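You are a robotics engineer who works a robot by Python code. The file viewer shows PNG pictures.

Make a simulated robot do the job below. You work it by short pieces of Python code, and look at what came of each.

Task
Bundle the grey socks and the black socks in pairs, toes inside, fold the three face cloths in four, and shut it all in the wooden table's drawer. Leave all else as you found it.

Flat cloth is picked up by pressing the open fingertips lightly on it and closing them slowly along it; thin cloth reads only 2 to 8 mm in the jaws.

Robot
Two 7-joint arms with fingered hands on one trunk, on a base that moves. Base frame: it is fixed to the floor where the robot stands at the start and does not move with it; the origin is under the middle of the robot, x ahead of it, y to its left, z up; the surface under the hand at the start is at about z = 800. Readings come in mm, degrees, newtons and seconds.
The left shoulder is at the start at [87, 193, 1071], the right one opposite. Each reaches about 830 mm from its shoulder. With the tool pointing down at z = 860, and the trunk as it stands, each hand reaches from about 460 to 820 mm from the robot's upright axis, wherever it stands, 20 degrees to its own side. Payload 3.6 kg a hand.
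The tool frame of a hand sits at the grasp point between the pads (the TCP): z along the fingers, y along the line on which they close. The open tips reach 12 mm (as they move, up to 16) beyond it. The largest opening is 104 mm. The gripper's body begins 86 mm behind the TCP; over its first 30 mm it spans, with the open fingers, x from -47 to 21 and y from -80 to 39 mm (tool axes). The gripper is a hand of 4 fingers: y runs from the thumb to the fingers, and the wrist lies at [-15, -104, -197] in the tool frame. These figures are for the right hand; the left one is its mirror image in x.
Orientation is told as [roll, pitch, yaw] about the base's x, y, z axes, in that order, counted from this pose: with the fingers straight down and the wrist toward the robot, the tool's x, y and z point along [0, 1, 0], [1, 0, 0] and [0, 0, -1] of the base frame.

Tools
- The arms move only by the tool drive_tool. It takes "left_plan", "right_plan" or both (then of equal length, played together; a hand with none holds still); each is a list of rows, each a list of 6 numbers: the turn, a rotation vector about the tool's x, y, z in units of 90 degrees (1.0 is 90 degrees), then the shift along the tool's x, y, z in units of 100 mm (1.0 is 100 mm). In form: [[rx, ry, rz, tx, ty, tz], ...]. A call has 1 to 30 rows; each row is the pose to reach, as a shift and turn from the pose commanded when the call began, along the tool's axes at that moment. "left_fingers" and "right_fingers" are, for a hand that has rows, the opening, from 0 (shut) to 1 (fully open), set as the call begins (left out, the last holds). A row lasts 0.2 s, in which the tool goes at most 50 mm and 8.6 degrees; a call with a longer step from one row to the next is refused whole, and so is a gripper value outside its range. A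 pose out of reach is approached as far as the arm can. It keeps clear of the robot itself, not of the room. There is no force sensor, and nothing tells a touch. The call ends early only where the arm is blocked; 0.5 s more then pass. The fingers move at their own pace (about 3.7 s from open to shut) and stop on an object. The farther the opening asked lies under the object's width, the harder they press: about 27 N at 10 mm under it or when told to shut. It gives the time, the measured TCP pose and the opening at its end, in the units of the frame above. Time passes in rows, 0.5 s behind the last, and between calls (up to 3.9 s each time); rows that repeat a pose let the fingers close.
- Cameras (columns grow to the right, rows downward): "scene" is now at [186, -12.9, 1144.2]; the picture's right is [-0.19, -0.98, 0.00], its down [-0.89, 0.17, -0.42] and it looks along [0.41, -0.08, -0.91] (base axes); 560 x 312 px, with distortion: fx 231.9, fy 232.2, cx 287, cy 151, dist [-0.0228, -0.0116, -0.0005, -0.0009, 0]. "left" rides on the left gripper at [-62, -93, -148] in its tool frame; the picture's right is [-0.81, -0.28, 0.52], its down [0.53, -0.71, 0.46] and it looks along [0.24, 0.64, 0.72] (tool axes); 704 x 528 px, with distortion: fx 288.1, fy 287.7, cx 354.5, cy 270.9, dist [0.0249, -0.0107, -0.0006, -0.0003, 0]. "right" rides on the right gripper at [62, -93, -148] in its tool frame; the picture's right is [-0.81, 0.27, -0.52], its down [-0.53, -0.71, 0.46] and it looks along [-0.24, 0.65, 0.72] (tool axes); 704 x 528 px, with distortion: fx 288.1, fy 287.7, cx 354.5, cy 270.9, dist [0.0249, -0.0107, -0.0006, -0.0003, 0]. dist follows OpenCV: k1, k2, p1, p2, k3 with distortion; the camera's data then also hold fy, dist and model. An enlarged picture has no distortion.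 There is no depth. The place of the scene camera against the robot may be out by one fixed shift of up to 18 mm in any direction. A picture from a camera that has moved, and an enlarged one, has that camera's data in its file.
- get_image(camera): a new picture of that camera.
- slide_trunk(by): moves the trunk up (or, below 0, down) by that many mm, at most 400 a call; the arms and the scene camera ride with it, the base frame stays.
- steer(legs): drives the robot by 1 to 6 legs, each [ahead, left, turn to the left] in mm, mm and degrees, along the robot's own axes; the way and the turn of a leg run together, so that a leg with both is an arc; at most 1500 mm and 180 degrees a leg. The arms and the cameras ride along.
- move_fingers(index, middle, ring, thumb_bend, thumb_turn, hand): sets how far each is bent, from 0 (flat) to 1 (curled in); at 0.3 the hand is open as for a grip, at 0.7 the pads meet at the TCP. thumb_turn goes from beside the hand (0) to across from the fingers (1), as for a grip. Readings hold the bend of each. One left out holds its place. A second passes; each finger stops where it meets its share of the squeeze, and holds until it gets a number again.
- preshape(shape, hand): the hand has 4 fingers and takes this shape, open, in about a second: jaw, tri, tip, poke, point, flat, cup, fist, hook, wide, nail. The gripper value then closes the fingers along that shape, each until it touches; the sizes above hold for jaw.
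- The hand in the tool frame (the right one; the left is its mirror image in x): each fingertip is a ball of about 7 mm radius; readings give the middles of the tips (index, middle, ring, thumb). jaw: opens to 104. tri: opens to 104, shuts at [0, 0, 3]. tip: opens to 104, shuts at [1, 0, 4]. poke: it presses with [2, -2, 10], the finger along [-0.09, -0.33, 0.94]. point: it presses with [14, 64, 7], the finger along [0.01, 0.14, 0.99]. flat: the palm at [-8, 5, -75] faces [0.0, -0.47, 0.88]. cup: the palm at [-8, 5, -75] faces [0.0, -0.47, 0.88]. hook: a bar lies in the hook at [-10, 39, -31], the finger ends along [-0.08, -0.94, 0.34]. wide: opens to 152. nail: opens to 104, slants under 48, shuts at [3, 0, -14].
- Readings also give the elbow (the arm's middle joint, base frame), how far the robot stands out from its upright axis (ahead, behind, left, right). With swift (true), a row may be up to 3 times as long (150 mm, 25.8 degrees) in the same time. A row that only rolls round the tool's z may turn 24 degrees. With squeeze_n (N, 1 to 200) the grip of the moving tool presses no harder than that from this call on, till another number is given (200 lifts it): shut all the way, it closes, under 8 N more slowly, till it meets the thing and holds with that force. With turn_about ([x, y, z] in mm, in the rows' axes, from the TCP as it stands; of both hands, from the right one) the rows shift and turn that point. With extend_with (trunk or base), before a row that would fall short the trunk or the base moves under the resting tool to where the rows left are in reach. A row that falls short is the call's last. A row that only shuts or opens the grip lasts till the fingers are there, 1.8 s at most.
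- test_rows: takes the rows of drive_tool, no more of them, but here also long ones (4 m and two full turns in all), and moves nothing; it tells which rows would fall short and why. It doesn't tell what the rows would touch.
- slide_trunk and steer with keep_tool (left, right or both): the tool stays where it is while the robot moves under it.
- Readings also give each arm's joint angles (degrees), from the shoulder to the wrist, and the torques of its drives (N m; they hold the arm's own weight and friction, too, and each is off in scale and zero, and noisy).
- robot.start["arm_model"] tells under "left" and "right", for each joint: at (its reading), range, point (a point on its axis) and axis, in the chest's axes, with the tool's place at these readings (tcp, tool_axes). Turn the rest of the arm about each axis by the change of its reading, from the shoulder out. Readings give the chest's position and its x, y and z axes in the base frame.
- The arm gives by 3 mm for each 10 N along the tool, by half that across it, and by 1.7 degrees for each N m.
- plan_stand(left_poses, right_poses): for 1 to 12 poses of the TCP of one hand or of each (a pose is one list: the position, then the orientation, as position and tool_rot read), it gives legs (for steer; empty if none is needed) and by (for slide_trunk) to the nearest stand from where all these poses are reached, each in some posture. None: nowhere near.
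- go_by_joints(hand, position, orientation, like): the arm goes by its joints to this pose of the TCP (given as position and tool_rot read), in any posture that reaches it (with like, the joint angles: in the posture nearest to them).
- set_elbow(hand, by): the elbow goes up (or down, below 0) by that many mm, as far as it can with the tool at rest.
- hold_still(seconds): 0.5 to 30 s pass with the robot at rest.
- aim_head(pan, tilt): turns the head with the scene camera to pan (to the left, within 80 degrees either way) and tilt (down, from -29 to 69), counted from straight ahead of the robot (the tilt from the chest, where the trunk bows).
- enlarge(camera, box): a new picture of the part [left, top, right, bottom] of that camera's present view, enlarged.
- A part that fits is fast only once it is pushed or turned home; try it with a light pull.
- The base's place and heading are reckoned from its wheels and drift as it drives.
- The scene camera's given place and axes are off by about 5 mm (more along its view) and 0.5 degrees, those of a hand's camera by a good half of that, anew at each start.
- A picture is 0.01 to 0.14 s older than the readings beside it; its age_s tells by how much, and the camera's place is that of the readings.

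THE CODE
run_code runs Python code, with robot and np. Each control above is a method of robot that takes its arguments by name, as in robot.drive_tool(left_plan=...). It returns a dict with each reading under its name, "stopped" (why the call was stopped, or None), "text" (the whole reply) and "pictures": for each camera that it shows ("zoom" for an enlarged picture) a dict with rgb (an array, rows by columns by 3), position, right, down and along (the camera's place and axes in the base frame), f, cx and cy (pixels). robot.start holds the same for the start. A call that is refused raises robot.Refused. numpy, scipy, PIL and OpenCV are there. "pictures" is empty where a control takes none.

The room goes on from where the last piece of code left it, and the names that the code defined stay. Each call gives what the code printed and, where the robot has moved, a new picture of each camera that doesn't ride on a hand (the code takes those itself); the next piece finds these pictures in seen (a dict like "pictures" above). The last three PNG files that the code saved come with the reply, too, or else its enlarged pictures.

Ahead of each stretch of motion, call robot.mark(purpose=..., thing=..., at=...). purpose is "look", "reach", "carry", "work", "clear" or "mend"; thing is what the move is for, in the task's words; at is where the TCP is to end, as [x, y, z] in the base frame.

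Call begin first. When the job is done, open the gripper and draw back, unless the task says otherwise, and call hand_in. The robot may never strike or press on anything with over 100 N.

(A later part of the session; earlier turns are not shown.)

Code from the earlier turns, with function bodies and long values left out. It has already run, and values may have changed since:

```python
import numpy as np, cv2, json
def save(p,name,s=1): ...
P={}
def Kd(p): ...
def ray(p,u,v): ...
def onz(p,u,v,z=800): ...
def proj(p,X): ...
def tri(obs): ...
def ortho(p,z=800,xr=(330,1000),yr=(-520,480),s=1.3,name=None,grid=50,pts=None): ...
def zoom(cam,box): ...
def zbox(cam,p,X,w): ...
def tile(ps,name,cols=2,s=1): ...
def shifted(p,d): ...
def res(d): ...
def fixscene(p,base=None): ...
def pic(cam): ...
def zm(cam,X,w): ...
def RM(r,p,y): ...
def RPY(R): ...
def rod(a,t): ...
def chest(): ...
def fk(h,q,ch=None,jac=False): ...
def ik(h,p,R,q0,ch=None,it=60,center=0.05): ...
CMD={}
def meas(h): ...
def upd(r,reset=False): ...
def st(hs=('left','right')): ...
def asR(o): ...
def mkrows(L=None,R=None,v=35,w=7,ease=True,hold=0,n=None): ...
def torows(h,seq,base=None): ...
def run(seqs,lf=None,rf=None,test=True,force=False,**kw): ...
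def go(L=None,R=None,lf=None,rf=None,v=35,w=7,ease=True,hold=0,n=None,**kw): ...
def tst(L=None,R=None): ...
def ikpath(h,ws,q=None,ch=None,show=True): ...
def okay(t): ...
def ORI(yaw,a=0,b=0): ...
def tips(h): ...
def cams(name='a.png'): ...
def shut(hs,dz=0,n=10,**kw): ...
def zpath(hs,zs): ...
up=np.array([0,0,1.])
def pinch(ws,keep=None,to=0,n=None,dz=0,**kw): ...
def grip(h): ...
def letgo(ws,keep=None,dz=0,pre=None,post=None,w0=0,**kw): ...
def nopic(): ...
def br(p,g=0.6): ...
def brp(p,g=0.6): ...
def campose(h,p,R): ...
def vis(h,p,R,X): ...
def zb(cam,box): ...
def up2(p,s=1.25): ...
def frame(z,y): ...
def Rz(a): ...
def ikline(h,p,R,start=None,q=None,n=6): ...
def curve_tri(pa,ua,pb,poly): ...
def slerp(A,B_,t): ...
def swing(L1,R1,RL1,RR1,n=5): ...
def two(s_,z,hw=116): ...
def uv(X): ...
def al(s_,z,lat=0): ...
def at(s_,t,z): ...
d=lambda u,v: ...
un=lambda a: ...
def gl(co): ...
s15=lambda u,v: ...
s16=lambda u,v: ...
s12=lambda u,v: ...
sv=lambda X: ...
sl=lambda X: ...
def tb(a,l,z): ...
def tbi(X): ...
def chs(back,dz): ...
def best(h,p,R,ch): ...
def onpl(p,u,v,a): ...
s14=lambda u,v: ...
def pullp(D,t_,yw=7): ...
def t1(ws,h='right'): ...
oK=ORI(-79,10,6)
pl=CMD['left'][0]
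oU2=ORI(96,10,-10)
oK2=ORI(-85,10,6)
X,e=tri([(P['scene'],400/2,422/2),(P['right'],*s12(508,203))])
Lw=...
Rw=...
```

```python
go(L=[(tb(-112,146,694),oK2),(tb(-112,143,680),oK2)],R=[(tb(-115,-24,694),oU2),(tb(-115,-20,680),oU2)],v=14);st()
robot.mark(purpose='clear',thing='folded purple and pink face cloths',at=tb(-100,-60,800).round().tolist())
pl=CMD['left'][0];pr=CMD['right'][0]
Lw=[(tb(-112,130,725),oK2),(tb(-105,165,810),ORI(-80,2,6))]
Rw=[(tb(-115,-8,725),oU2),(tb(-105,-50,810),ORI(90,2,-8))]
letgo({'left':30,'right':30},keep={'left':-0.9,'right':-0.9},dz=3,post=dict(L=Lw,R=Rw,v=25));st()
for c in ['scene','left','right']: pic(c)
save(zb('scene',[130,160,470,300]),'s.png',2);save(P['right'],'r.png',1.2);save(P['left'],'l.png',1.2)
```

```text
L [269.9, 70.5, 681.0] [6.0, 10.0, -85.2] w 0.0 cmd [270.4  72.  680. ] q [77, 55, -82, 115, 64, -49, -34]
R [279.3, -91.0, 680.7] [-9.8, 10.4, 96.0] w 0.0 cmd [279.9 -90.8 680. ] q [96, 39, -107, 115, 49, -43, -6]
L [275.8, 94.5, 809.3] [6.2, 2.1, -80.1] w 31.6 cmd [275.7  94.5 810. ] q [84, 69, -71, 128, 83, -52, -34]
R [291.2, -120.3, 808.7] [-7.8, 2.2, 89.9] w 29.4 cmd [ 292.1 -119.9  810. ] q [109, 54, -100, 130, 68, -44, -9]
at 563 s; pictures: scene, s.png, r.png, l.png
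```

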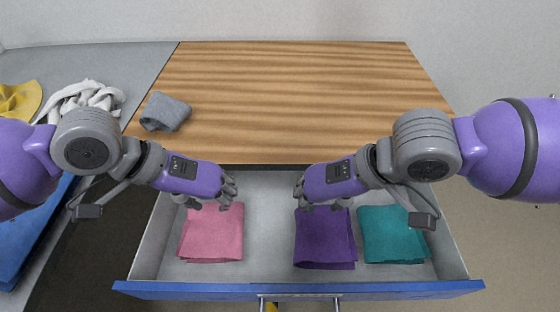

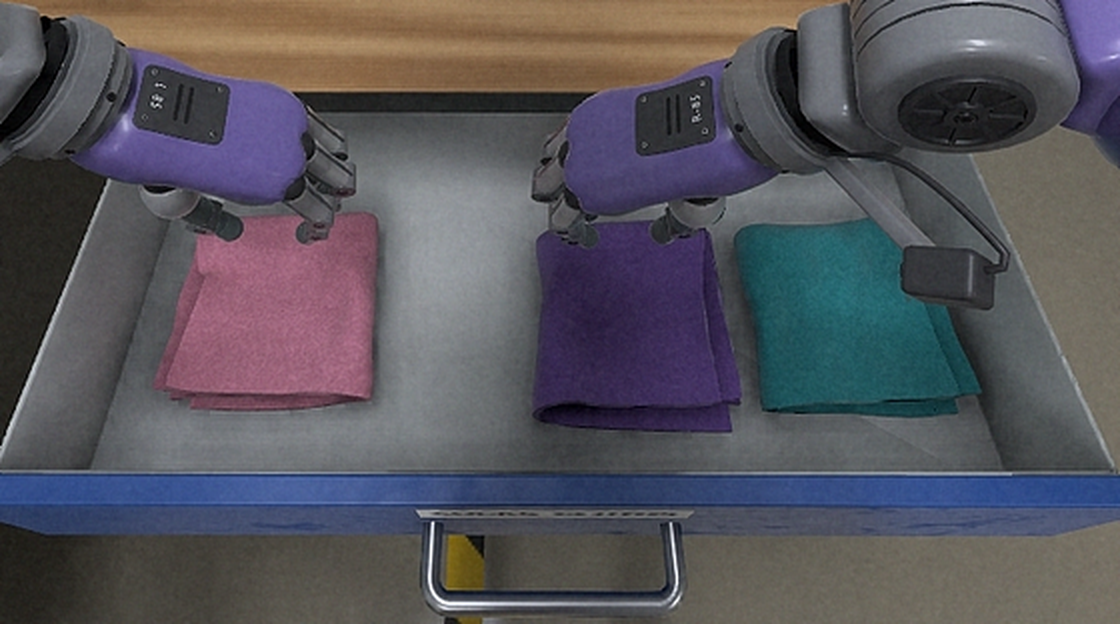

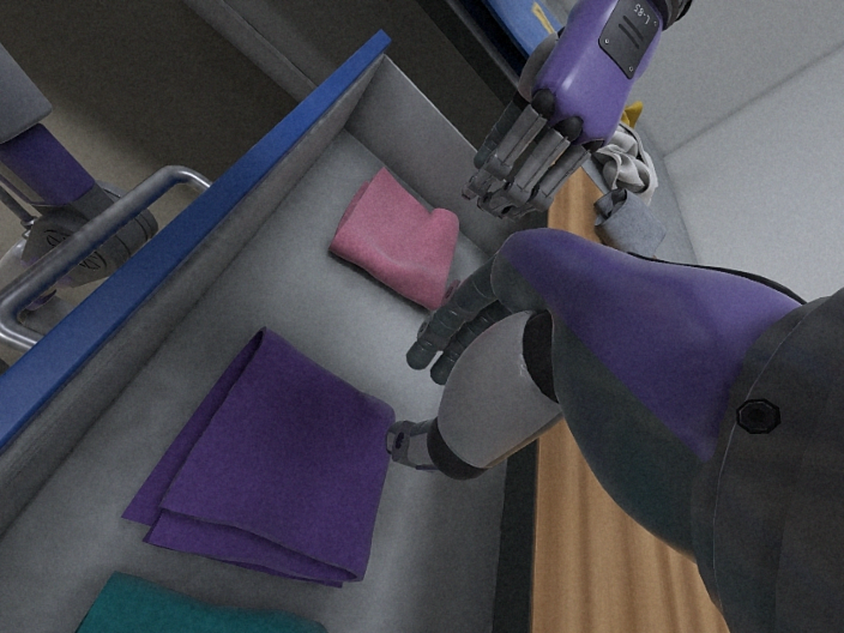

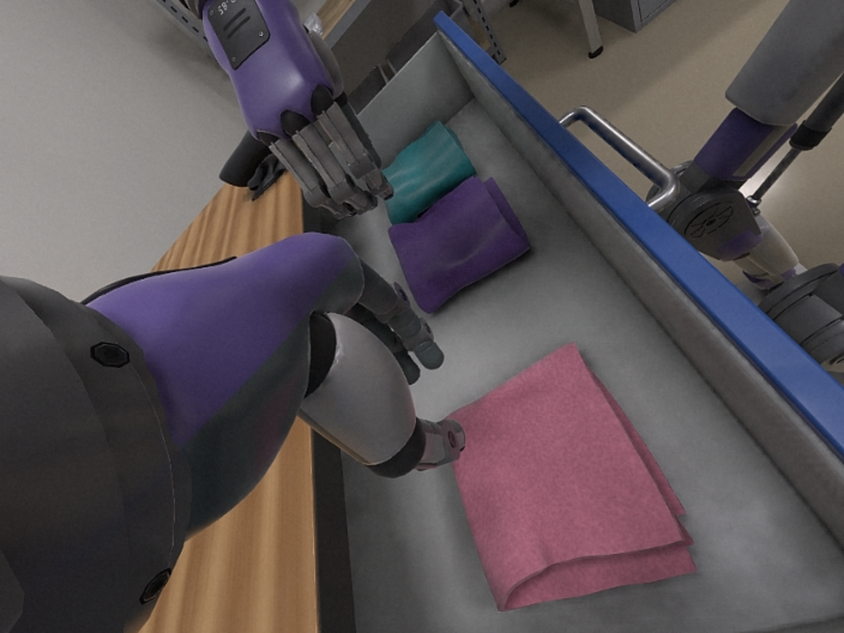

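```python
ps=P['scene']
print('gap',[tbi(onz(ps,u,v,670)) for u,v in[(244,205),(242,259),(295,212),(293,265)]])
zg=zm('scene',np.array([510,285,820.]),80)
Lw=[(tb(-60,215,880),ORI(-78,-4,8)),((440,265,915),ORI(-76,-8,14))]
Rw=[(tb(-70,-190,885),ORI(88,-4,-8)),((425,-375,920),ORI(84,-8,-14))]
ikpath('left',Lw);ikpath('right',Rw)
print(vis('left',*Lw[-1],np.array([[455,230,820],[455,330,820],[560,300,830.]])),vis('right',*Rw[-1],np.array([[435,-330,820],[435,-430,820],[540,-370,830.]])))
robot.mark(purpose='reach',thing='grey and black sock bundles',at=[425,-375,920])
go(L=Lw,R=Rw,lf=104,rf=104,v=30);st()
for c in ['scene','left','right']: pic(c)
zl=zm('left',np.array([490,285,820.]),420);zr=zm('right',np.array([470,-380,820.]),420)
save(brp(zl,.8),'l.png',1.3);save(brp(zr,.5),'r.png',1.3);save(P['scene'],'s.png',2)
```

```text
gap [array([-39.9, 131.4, 670. ]), array([-171.2,  119.4,  670. ]), array([-57.8,   0. , 670. ]), array([-182.5,    5.8,  670. ])]
l [317.0, 148.0, 880.0] [8.0, -4.0, -78.0] err 0 margin 24 [84, 75, -58, 120, 104, -56, -50] elbow [34.0, 413.0, 1071.0]
l [440, 265, 915] [14.0, -8.0, -76.0] err 0 margin 40 [85, 61, -41, 82, 109, -75, -75] elbow [92.0, 387.0, 1040.0]
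r [338.0, -257.0, 885.0] [-8.0, -4.0, 88.0] err 0 margin 22 [100, 79, -76, 122, 109, -52, -53] elbow [105.0, -566.0, 1097.0]
r [425, -375, 920] [-14.0, -8.0, 84.0] err 0 margin 41 [88, 80, -56, 96, 123, -63, -78] elbow [97.0, -568.0, 1093.0]
[(420, 327, 'ok'), (441, 458, 'ok'), (335, 428, 'HID')] [(288, 321, 'ok'), (250, 441, 'ok'), (365, 401, 'HID')]
L [440.6, 264.2, 914.4] [14.0, -8.1, -76.2] w 97.8 cmd [440. 265. 915.] q [94, 65, -57, 81, 116, -69, -78]
R [424.5, -375.5, 919.5] [-13.6, -7.6, 84.1] w 97.8 cmd [ 425. -375.  920.] q [118, 81, -90, 96, 129, -59, -81]
at 567 s; pictures: scene, l.png, r.png, s.png
```

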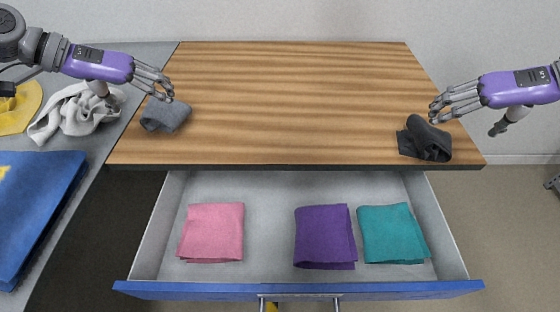

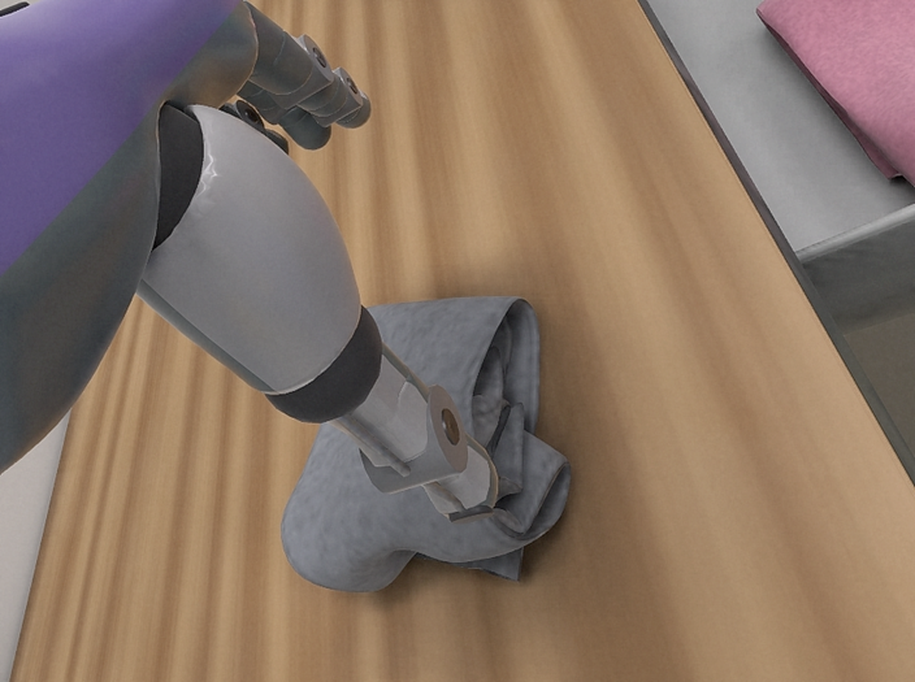

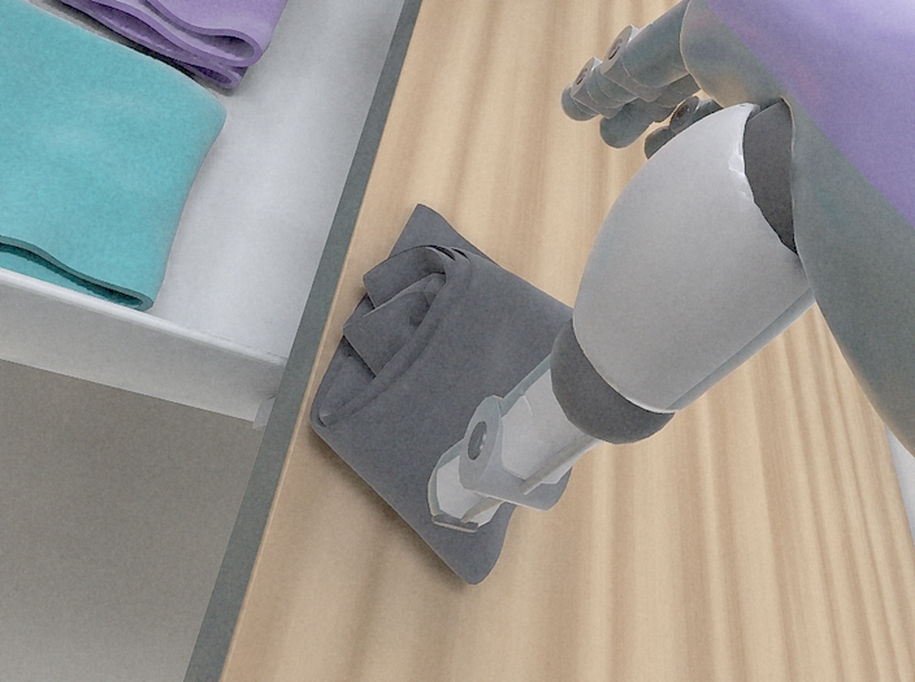

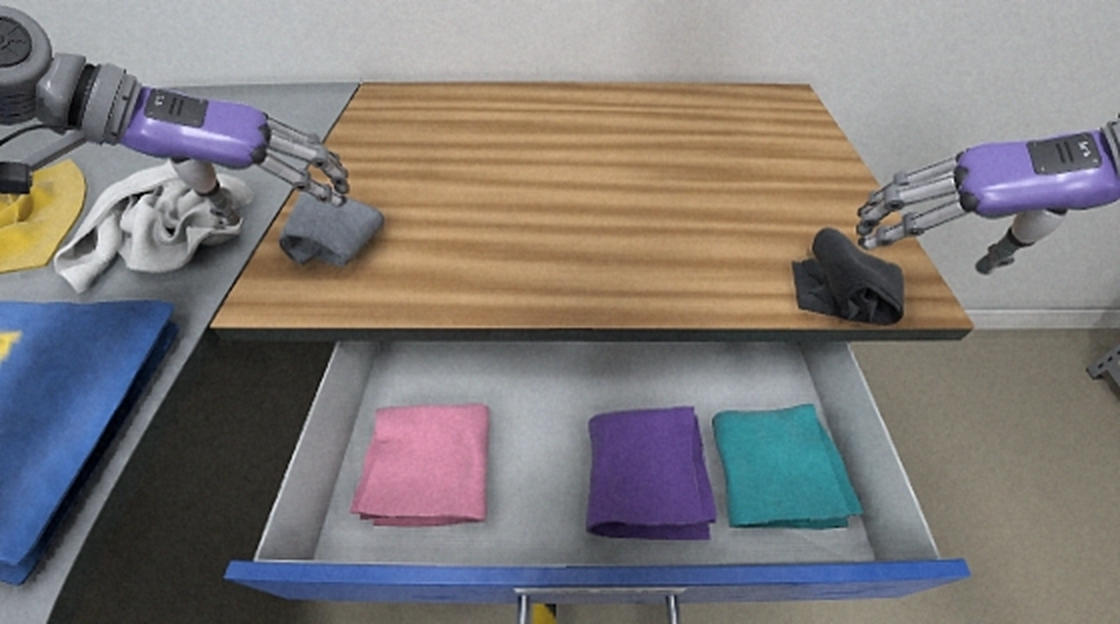

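```python
zg=zm('scene',np.array([505,285,820.]),75);zk=zm('scene',np.array([475,-375,820.]),85)
save(brp(zg,.8),'g.png',1.5);save(brp(zk,.45),'k.png',1.5)
zr2=zm('right',np.array([460,-370,820.]),230);save(brp(zr2,.45),'r.png',1.3)
```

```text
at 570 s; pictures: g.png, k.png, r.png
```

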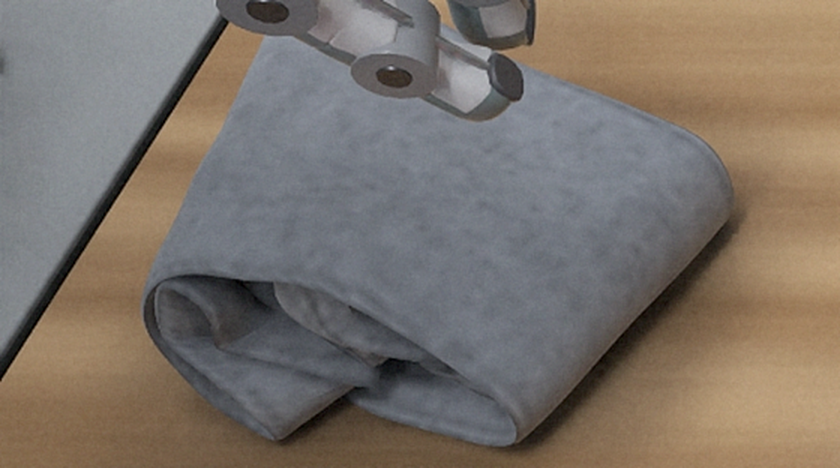

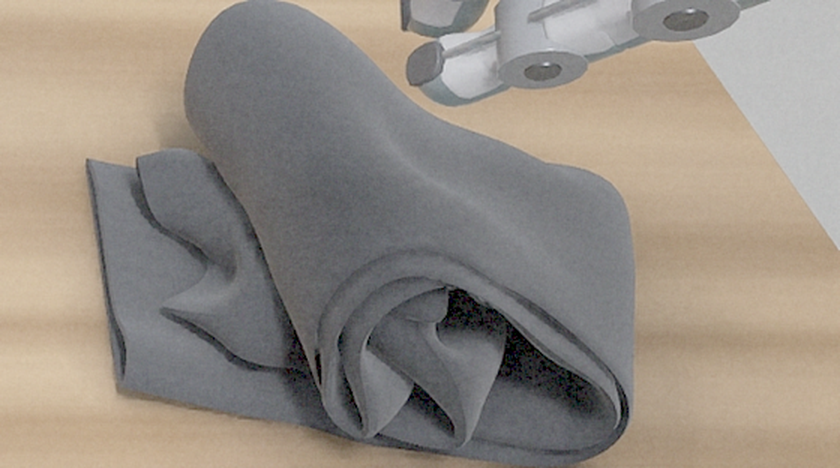

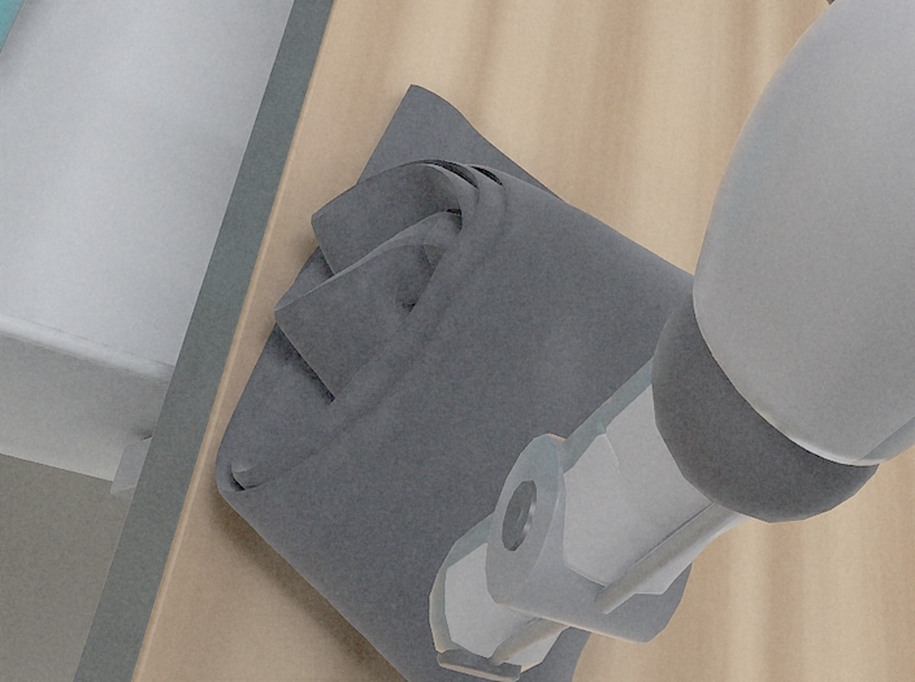

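```python
print('grey')
X,e=tri([(zg,*s15(515,432)),(zl,*d(521,300))]);print('near right',np.round(X),e)
X,e=tri([(zg,*s15(275,437)),(zl,*d(569,466))]);print('near bottom',np.round(X),e)
print([np.round(onz(zg,*s15(*q),z)) for q,z in[((732,195),815),((630,320),812),((147,305),828),((215,150),830),((265,40),830)]])
print([np.round(onz(zl,*d(*q),z)) for q,z in[((370,308),815),((285,525),825),((360,588),825),((410,553),820),((480,560),822),((518,578),803),((450,565),803)]])
print('black')
X,e=tri([(zk,*s15(122,390)),(zr2,*d(413,86))]);print('tail near',np.round(X),e)
X,e=tri([(zk,*s15(622,425)),(zr2,*d(228,497))]);print('near right',np.round(X),e)
X,e=tri([(zk,*s15(465,443)),(zr2,*d(276,313))]);print('inner',np.round(X),e)
X,e=tri([(zk,*s15(366,436)),(zr2,*d(313,216))]);print('near left',np.round(X),e)
print([np.round(onz(zk,*s15(*q),z)) for q,z in[((88,160),805),((632,230),815),((635,320),815),((187,100),830),((250,225),828),((318,350),826)]])
print([np.round(onz(zr,*d(*q),z)) for q,z in[((478,582),812),((400,512),812),((570,310),835),((480,258),838),((565,495),825)]])
poly=[s15(*q) for q in[(318,350),(335,290),(380,255),(430,250),(500,285),(580,345),(625,405)]]
for q in[(500,190),(495,260),(420,355),(330,440)]:print('top edge',curve_tri(zr2,d(*q),zk,poly))
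```

```text
grey
near right [457. 248. 811.] [2.7, 2.7]
near bottom [456. 308. 803.] [0.9, 0.9]
[array([532., 224., 815.]), array([490., 234., 812.]), array([469., 333., 828.]), array([520., 342., 830.]), array([562., 349., 830.])]
[array([547., 226., 815.]), array([595., 317., 825.]), array([544., 342., 825.]), array([521., 332., 820.]), array([486., 335., 822.]), array([485., 340., 803.]), array([516., 335., 803.])]
black
tail near [ 439. -302.  799.] [0.9, 0.9]
near right [ 427. -412.  810.] [1.7, 1.7]
inner [ 422. -375.  806.] [0.0, 0.0]
near left [ 422. -352.  807.] [0.1, 0.1]
[array([ 512., -307.,  805.]), array([ 488., -433.,  815.]), array([ 458., -422.,  815.]), array([ 510., -323.,  830.]), array([ 469., -329.,  828.]), array([ 431., -335.,  826.])]
[array([ 506., -442.,  812.]), array([ 465., -428.,  812.]), array([ 516., -333.,  835.]), array([ 456., -337.,  838.]), array([ 535., -407.,  825.])]
top edge (array([ 445.9, -345.2,  843.6]), 0.0)
top edge (array([ 457.2, -353.7,  831.3]), 0.0)
top edge (array([ 469.5, -362.6,  790.4]), 0.1)
top edge (array([ 434.7, -400.5,  823.3]), 0.0)
at 570 s; pictures: none, as the robot has not moved
```

```python
oG=ORI(-99,0,9);Tg=np.array([505,282,0.]);Tg[2]=811-(oG@[-6,59,3])[2]
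oB=ORI(83,-2,-4);Tk=np.array([466,-376.5,815.3])
for T_,o_,sg in((Tg,oG,-1),(Tk,oB,1)):print(np.round(T_+np.array([[6*sg,59,3],[-11*sg,59,4],[-28*sg,60,0],[0,-60,2]])@o_.T))
Lw=[(Tg+[-22,-4,75],ORI(-92,-3,11)),(Tg+[-2,0,38],oG),(Tg,oG)]
Rw=[(Tk+[-18,0,78],ORI(83,-4,-8)),(Tk+[-1,0,38],oB),(Tk,oB)]
ikpath('left',Lw);ikpath('right',Rw);print(t1(Lw,'left'),t1(Rw))
robot.mark(purpose='reach',thing='grey and black sock bundles',at=Tk.round().tolist())
go(L=Lw,R=Rw,v=20);st();print(tips('left'),tips('right'))
for c in ['scene','left','right']: pic(c)
save(brp(zm('left',Tg,420),.8),'l.png',1.2);save(brp(zm('right',Tk,420),.5),'r.png',1.2)
tile([brp(zm('scene',np.array([505,285,830.]),100),.8),brp(zm('scene',np.array([475,-375,830.]),110),.5)],'s.png')
```

```text
[[490. 225. 811.]
 [507. 222. 813.]
 [523. 218. 819.]
 [515. 341. 813.]]
[[ 467. -317.  814.]
 [ 484. -319.  814.]
 [ 501. -320.  819.]
 [ 459. -436.  811.]]
l [483.0, 278.0, 890.0] [11.0, -3.0, -92.0] err 0 margin 22 [102, 44, -53, 47, 105, -93, -100] elbow [183.0, 329.0, 1059.0]
l [503.0, 282.0, 853.0] [9.0, 0.0, -99.0] err 5 margin 15 [108, 29, -49, 17, 91, -99, -120] elbow [236.0, 265.0, 1077.0]
l [505.0, 282.0, 815.0] [9.0, 0.0, -99.0] err 12 margin 16 [104, 28, -44, 18, 86, -97, -121] elbow [232.0, 264.0, 1057.0]
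r [448.0, -376.0, 893.0] [-8.0, -4.0, 83.0] err 0 margin 46 [96, 72, -64, 86, 118, -69, -75] elbow [137.0, -550.0, 1082.0]
r [465.0, -376.0, 853.0] [-4.0, -2.0, 83.0] err 0 margin 39 [87, 62, -52, 76, 110, -76, -75] elbow [166.0, -525.0, 1044.0]
r [466.0, -376.0, 815.0] [-4.0, -2.0, 83.0] err 0 margin 38 [79, 58, -44, 73, 105, -77, -78] elbow [166.0, -514.0, 1015.0]
left hand would fall short: row 2, 3 (row 2: the arm is stretched; short by 6.0 mm and 1.0 degrees; the last pose is in reach with the trunk moved by -50.0 mm; with exten every row is in reach
TEST: left hand would fall short: row 6, 7, 8, 9 (row 6: the arm is stretched; short by 6.0 mm and 1.0 degrees; the last pose is in reach with the trunk moved by -50.0 mm; with extend_with the robot looks for a place from which the rows are in reach)
left fingertips at the last pose, as now bent (base frame): [[491.0, 226.0, 810.0], [507.0, 221.0, 812.0], [523.0, 218.0, 818.0], [515.0, 340.0, 814.0]]
right fingertips at the last pose, as now bent (base frame): [[466.0, -319.0, 813.0], [483.0, -320.0, 813.0], [499.0, -322.0, 818.0], [457.0, -435.0, 811.0]]
Traceback (most recent call last):
  File "code224", line 8, in <module>
    go(L=Lw,R=Rw,v=20);st();print(tips('left'),tips('right'))
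    ~~^^^^^^^^^^^^^^^^
  File "code11", line 51, in go
    return run(mkrows(L,R,v,w,ease,hold,n),lf,rf,**kw)
  File "code11", line 40, in run
    print('TEST:',t['text']);raise RuntimeError('unreachable')
                             ^^^^^^^^^^^^^^^^^^^^^^^^^^^^^^^^^
RuntimeError: unreachable
at 573 s; pictures: scene
```

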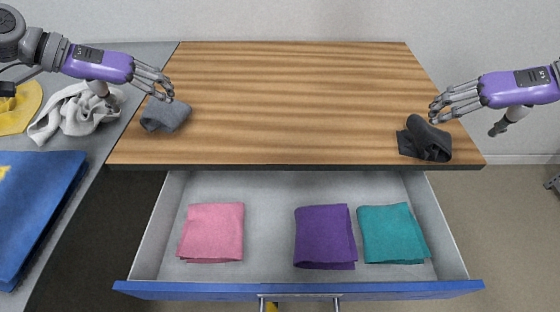

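```python
oG=ORI(-95,0,14);Tg=np.array([505,281.5,0.]);Tg[2]=811-(oG@[-6,59,3])[2]
Lw=[(Tg+[-24,-4,75],ORI(-88,-3,14)),(Tg+[-3,0,38],oG),(Tg,oG)]
print(t1(Lw,'left'))
robot.mark(purpose='reach',thing='grey and black sock bundles',at=Tk.round().tolist())
go(L=Lw,R=Rw,v=20);st();print(tips('left'),tips('right'))
for c in ['scene','left','right']: pic(c)
save(brp(zm('left',Tg,420),.8),'l.png',1.2);save(brp(zm('right',Tk,420),.5),'r.png',1.2)
tile([brp(zm('scene',np.array([505,285,830.]),100),.8),brp(zm('scene',np.array([475,-375,830.]),110),.5)],'s.png')
```

```text
every row is in reach
L [505.1, 280.8, 815.0] [13.9, 0.1, -95.1] w 97.8 cmd [505.  281.5 815.4] q [102, 36, -62, 30, 108, -86, -116]
R [465.1, -377.1, 815.0] [-3.9, -1.8, 83.2] w 97.8 cmd [ 466.  -376.5  815.3] q [110, 64, -94, 73, 129, -62, -86]
[[495.6 225.3 809.5]
 [511.1 220.4 814.1]
 [527.3 219.4 821. ]
 [510.8 340.7 813.7]] [[ 466.1 -319.3  813. ]
 [ 483.1 -319.8  814.1]
 [ 498.7 -321.5  818.7]
 [ 457.4 -435.4  811. ]]
at 580 s; pictures: scene, l.png, r.png, s.png
```

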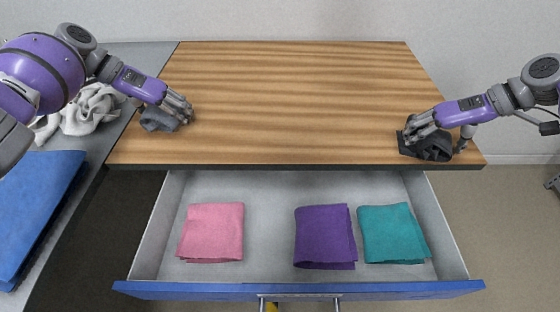

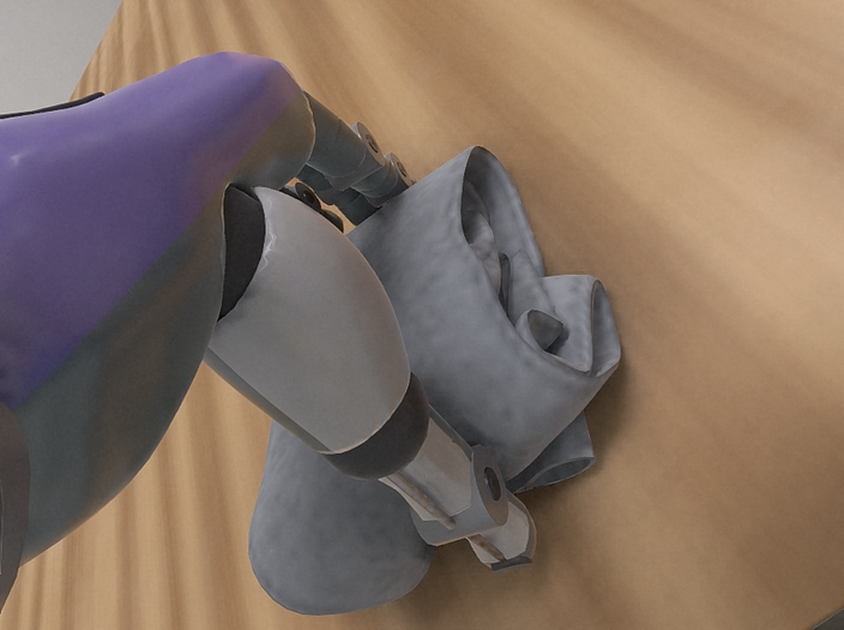

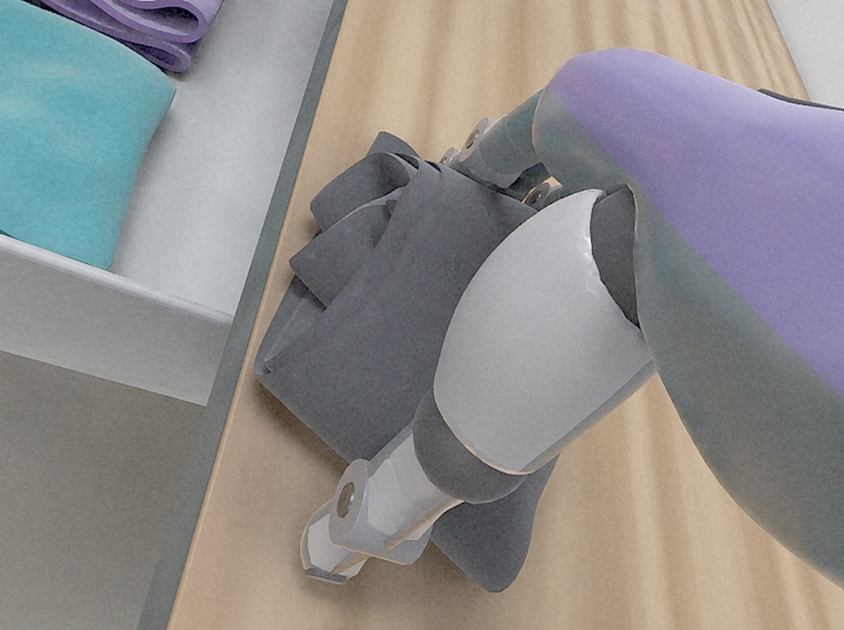

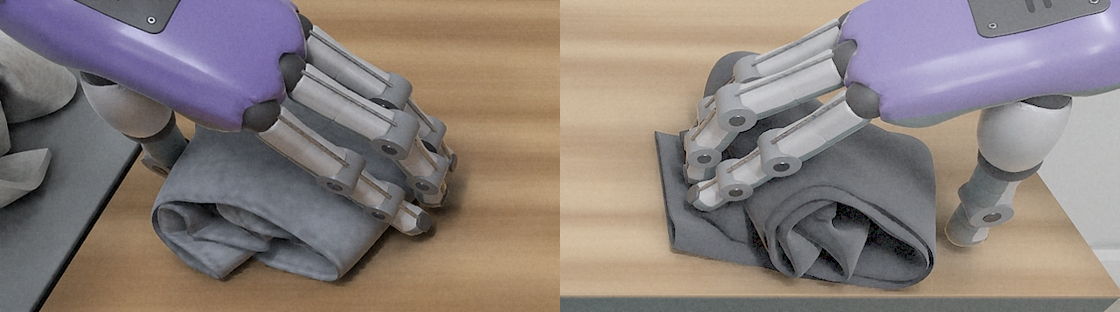

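```python
robot.mark(purpose='work',thing='grey and black sock bundles, grip them',at=Tk.round().tolist())
n_=11
run({'left':[(Tg+up*min(2,0.5*(i+1)),oG) for i in range(n_)],'right':[(Tk+up*min(1,0.5*(i+1)),oB) for i in range(n_)]},lf=42,rf=42,test=False,squeeze_n=15);st();grip('left');grip('right')
for c in ['scene','left','right']: pic(c)
save(brp(zm('left',Tg,420),.8),'l.png',1.2);save(brp(zm('right',Tk,420),.5),'r.png',1.2)
tile([brp(zm('scene',np.array([505,285,830.]),100),.8),brp(zm('scene',np.array([475,-375,830.]),110),.5)],'s.png')
```

```text
L [505.2, 280.6, 816.6] [14.0, 0.1, -95.1] w 28.2 cmd [505.  281.5 817.4] q [103, 36, -62, 30, 108, -86, -116]
R [464.9, -376.9, 816.1] [-3.9, -1.8, 83.1] w 30.2 cmd [ 466.  -376.5  816.3] q [110, 64, -94, 74, 129, -62, -86]
left w 28.2 gap i/m [28.3 29.5] [[-6.5, 20.1, 4.4], [11.2, 20.0, 3.4], [28.5, 16.5, 1.7], [-1.0, -21.7, 1.6]] z 816.6 cmd z 817.4
right w 30.2 gap i/m [31.2 31.7] [[5.7, 21.6, 3.9], [-11.0, 20.6, 4.1], [-27.7, 16.5, -0.1], [1.2, -23.4, 2.6]] z 816.1 cmd z 816.3
at 583 s; pictures: scene, l.png, r.png, s.png
```

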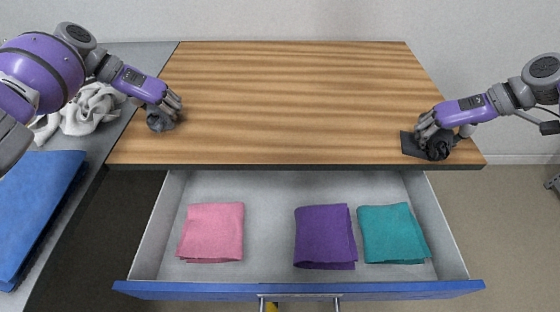

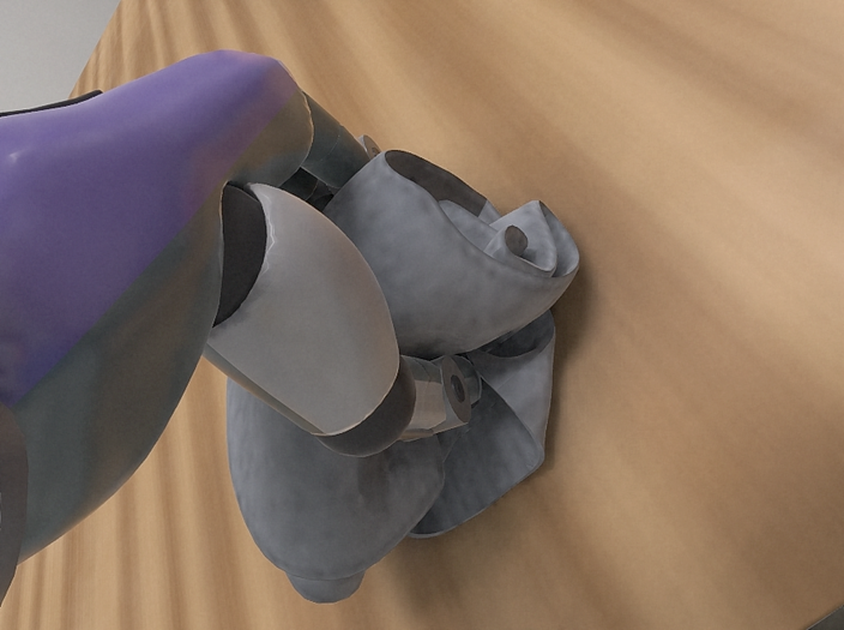

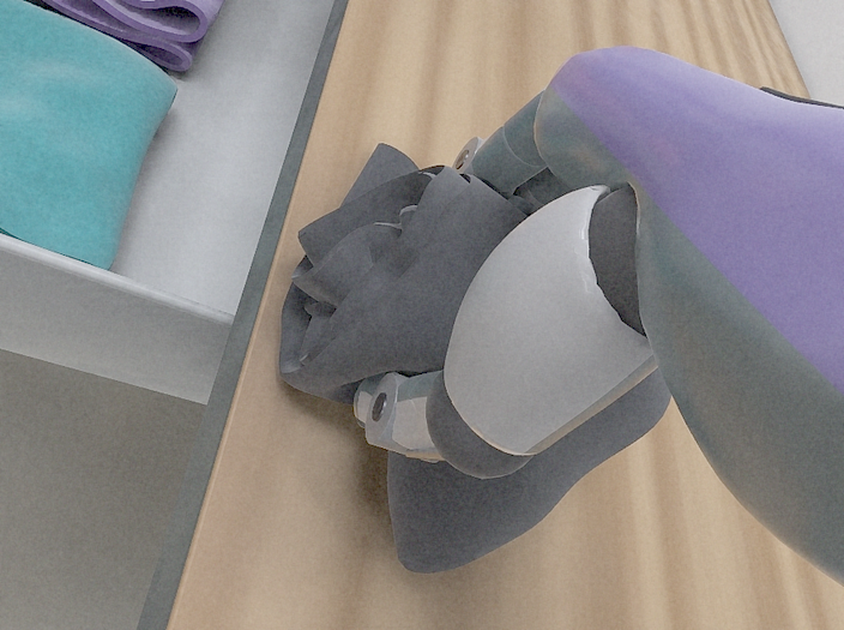

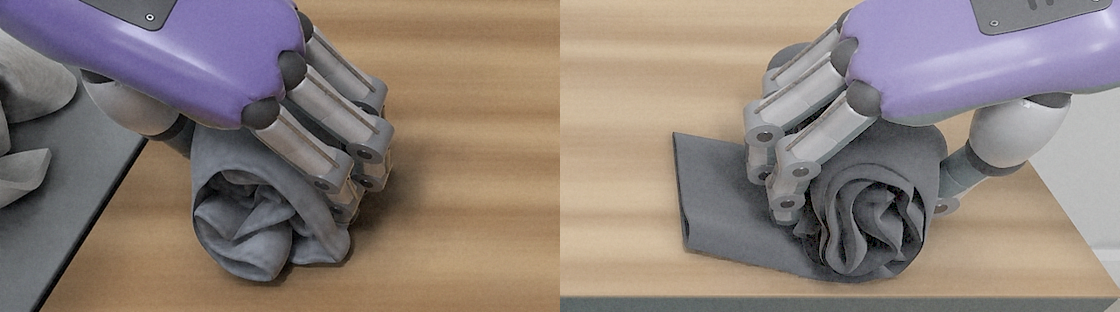

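```python
robot.mark(purpose='carry',thing='grey and black sock bundles',at=(Tk+[-15,10,105]).round().tolist())
go(L=[(Tg+[-3,0,35],oG),(Tg+[-35,-25,105],ORI(-90,0,14))],R=[(Tk+[0,2,35],oB),(Tk+[-15,15,105],oB)],v=18);st();grip('left');grip('right')
for c in ['scene','left','right']: pic(c)
pl=CMD['left'][0];pr=CMD['right'][0]
save(brp(zm('left',pl-up*20,420),.8),'l.png',1.2);save(brp(zm('right',pr-up*20,420),.5),'r.png',1.2)
tile([brp(zm('scene',pl-up*15,130),.8),brp(zm('scene',pr-up*15,150),.5)],'s.png')
```

```text
L [470.3, 255.1, 919.8] [13.8, 0.1, -90.3] w 28.9 cmd [470.  256.5 920.4] q [105, 53, -62, 67, 111, -83, -88]
R [450.0, -361.8, 919.9] [-3.9, -1.7, 83.1] w 29.9 cmd [ 451.  -361.5  920.3] q [120, 69, -89, 84, 124, -70, -71]
left w 28.9 gap i/m [29.2 29.5] [[-5.6, 21.2, 3.2], [11.2, 20.0, 3.4], [28.5, 16.5, 1.7], [-1.0, -21.7, 1.6]] z 919.8 cmd z 920.4
right w 29.9 gap i/m [30.1 31.9] [[5.8, 20.4, 4.6], [-11.2, 20.8, 3.0], [-27.7, 16.5, -0.1], [1.2, -23.4, 2.6]] z 919.9 cmd z 920.3
at 586 s; pictures: scene, l.png, r.png, s.png
```

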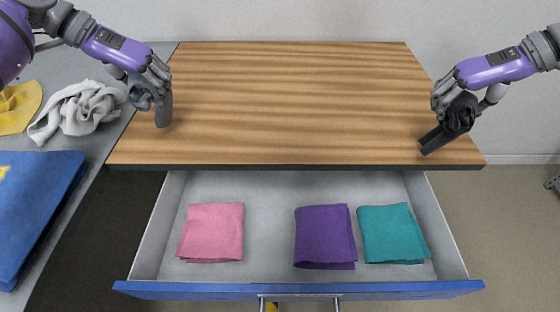

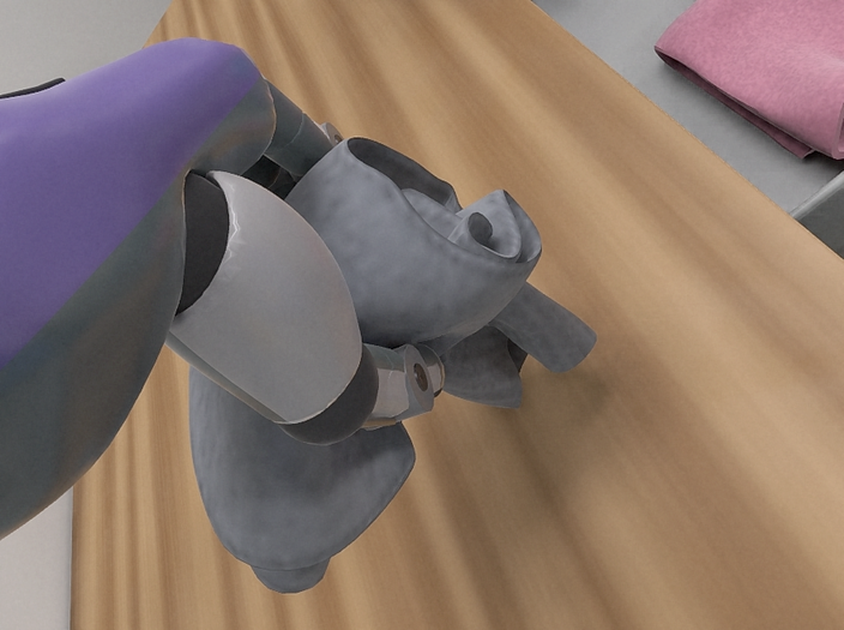

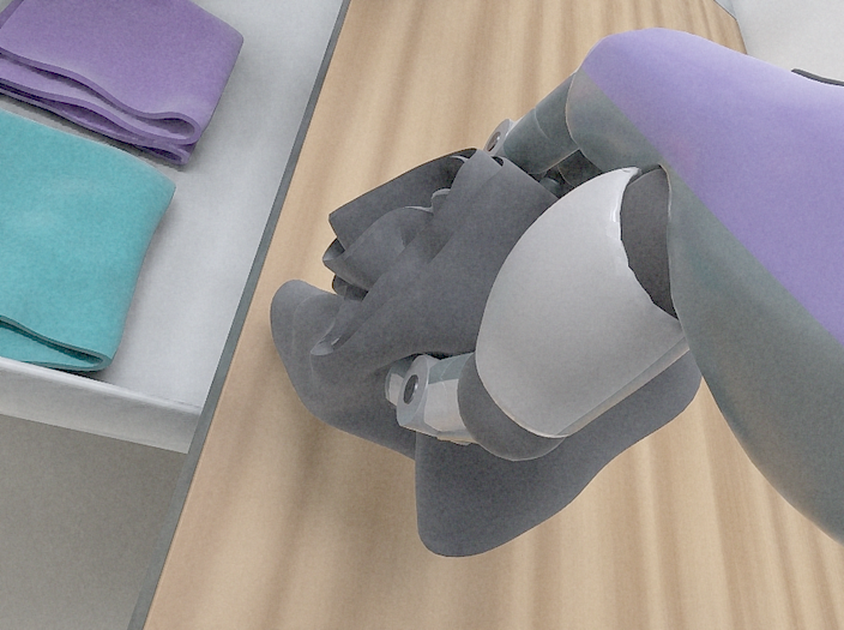

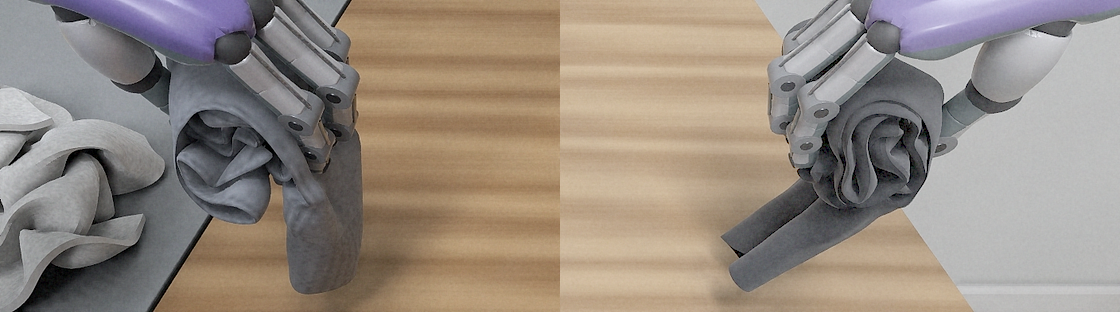

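```python
zsg=zm('scene',pl-up*15,130);zsk=zm('scene',pr-up*15,150);zl=zm('left',pl-up*20,420);zr=zm('right',pr-up*20,420)
X,e=tri([(zsk,186,288),(zr,*s12(292,283))]);print('black tail end',np.round(tbi(X)-tbi(pr)),e)
X,e=tri([(zsk,287,200),(zr,*s12(326,255))]);print('black near end',np.round(tbi(X)-tbi(pr)),e)
print('black far',np.round(tbi(onz(zr,*s12(697,385),935))-tbi(pr)),np.round(tbi(onz(zr,*s12(450,555),918))-tbi(pr)))
X,e=tri([(zsg,305,293),(zl,*s12(585,358))]);print('grey tail end',np.round(tbi(X)-tbi(pl)),e)
X,e=tri([(zsg,250,222),(zl,*s12(540,250))]);print('grey near end',np.round(tbi(X)-tbi(pl)),e)
print('grey far',np.round(tbi(onz(zl,*s12(290,592),935))-tbi(pl)),np.round(tbi(onz(zl,*s12(192,440),940))-tbi(pl)),np.round(tbi(onz(zl,*s12(515,405),835))-tbi(pl)))
save(brp(P['right'],.6),'r.png',1.2);save(P['left'],'l.png',1.2)
```

```text
black tail end [-30.  26. -89.] [3.6, 3.6]
black near end [-38.   6. -13.] [3.1, 3.1]
black far [99. -3. 15.] [  8. -68.  -2.]
grey tail end [-18.  17. -92.] [3.0, 3.0]
grey near end [-44.   8. -22.] [1.5, 1.5]
grey far [52. 58. 15.] [80.  0. 20.] [ 18.  16. -85.]
at 586 s; pictures: r.png, l.png
```

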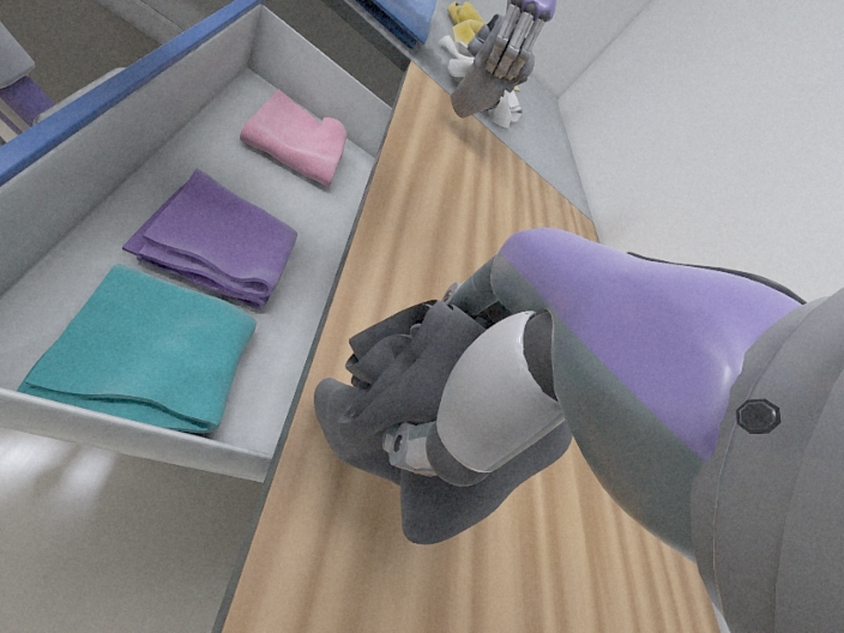

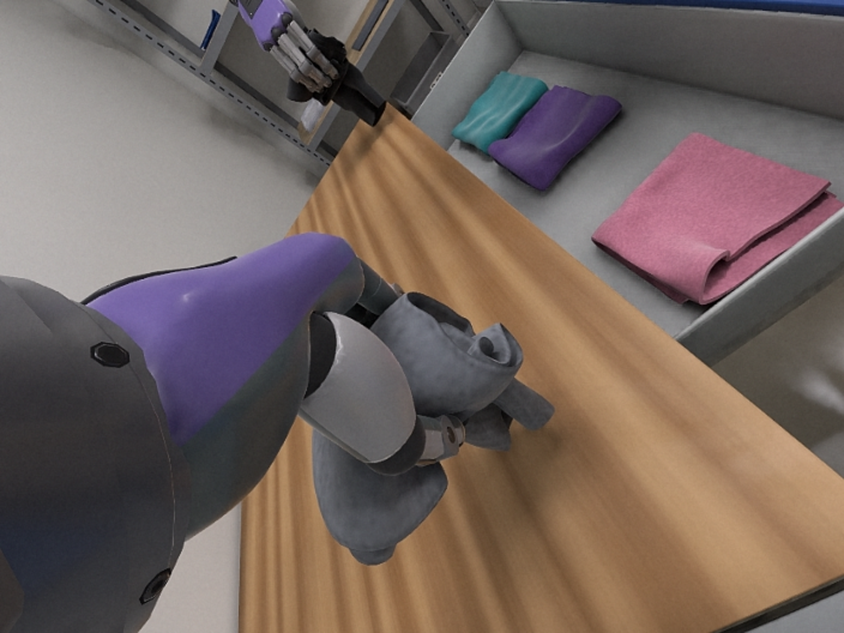

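```python
zr=zb('right',[90,200,270,380]);save(brp(zr,.7),'r.png',1.4)
zs=zb('scene',[285,185,445,275]);save(brp(zs,.7),'s.png',1.6)
zl=zb('left',[365,45,535,170]);save(brp(zl,.7),'l.png',1.3)
print(tbi(zr['position']),tbi(zl['position']))
```

```text
[ -55.3 -384.9 1060.7] [  13.7  410.3 1049.6]
at 586 s; pictures: r.png, s.png, l.png
```

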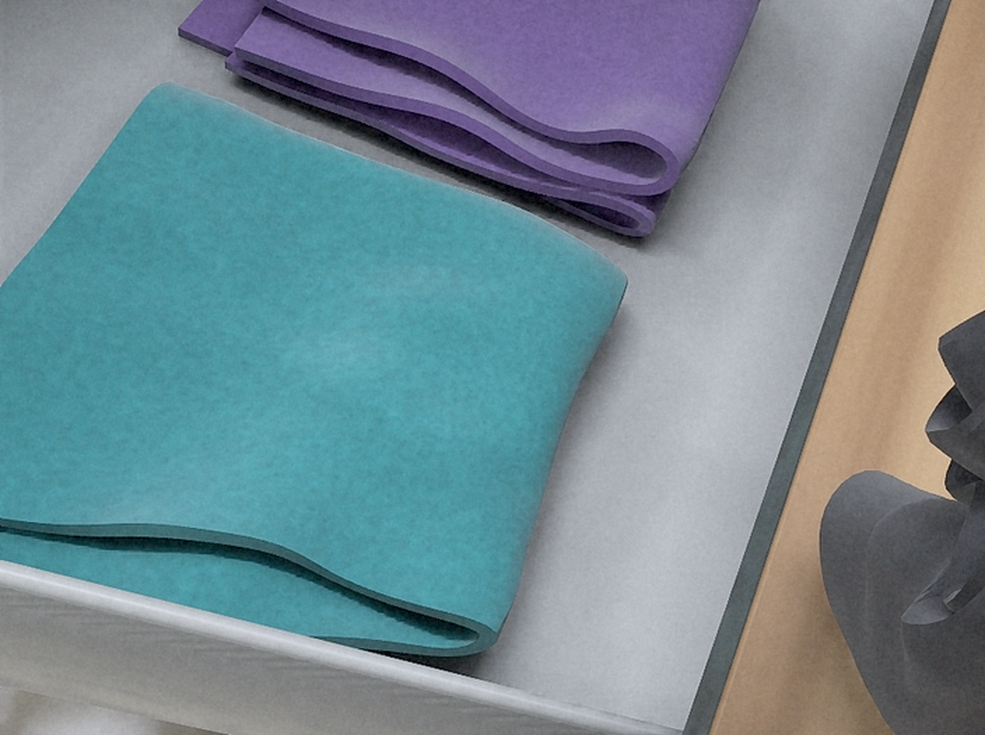

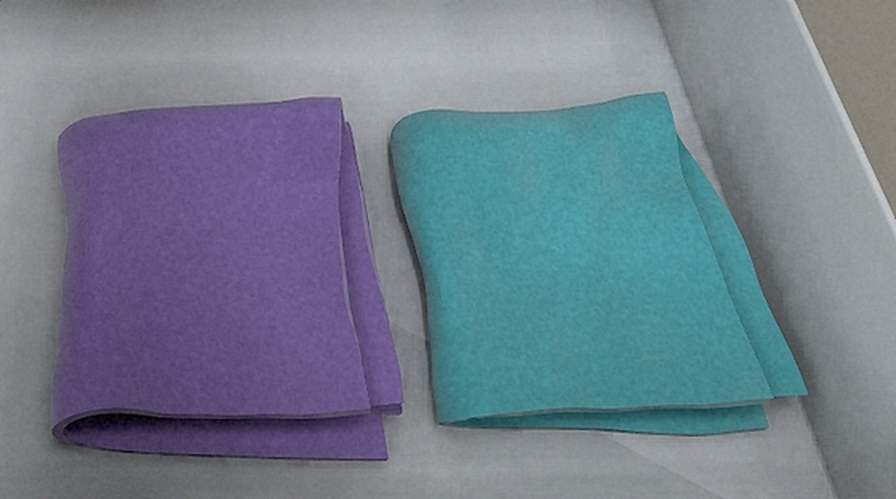

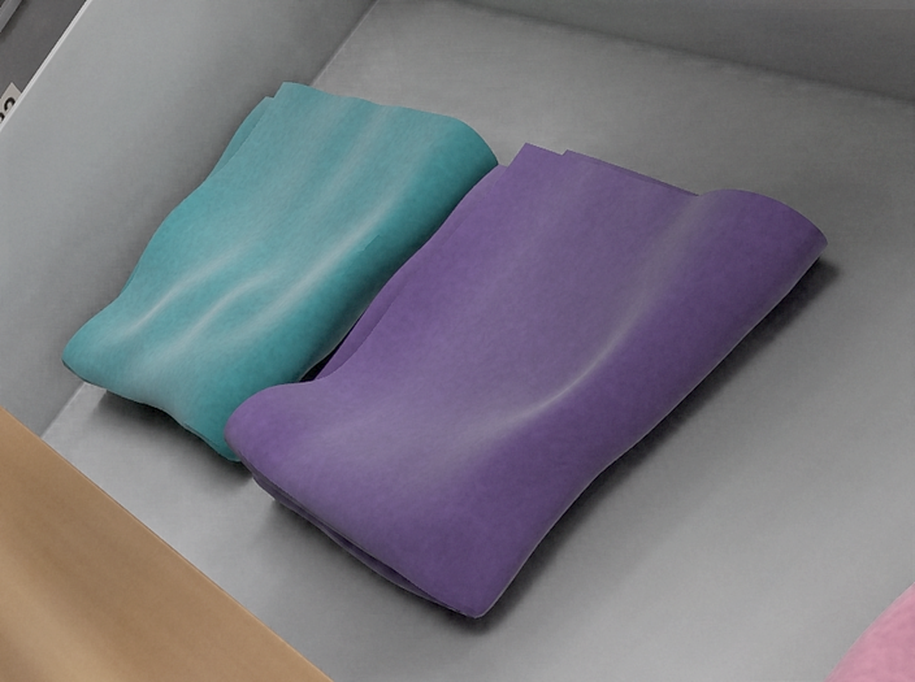

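```python
for nm,a,b in [('teal upper loop',(492,632),(665,94)),('purple upper loop',(672,155),(341,99)),('purple lower loop',(652,218),(350,124))]:
    X,e=tri([(zr,*s14(*a)),(zs,*s16(*b))]);print(nm,tbi(X),e)
zl2=zb('left',[370,100,425,142]);save(brp(zl2,.5),'l.png',1.3)
zr2=zb('right',[135,335,195,380]);save(brp(zr2,.45),'r.png',1.3)
```

```text
teal upper loop [ -37.4 -286.1  684.6] [1.1, 1.1]
purple upper loop [ -50.9 -127.2  702.3] [1.5, 1.5]
purple lower loop [ -48.4 -136.7  674.8] [0.1, 0.1]
at 586 s; pictures: l.png, r.png
```

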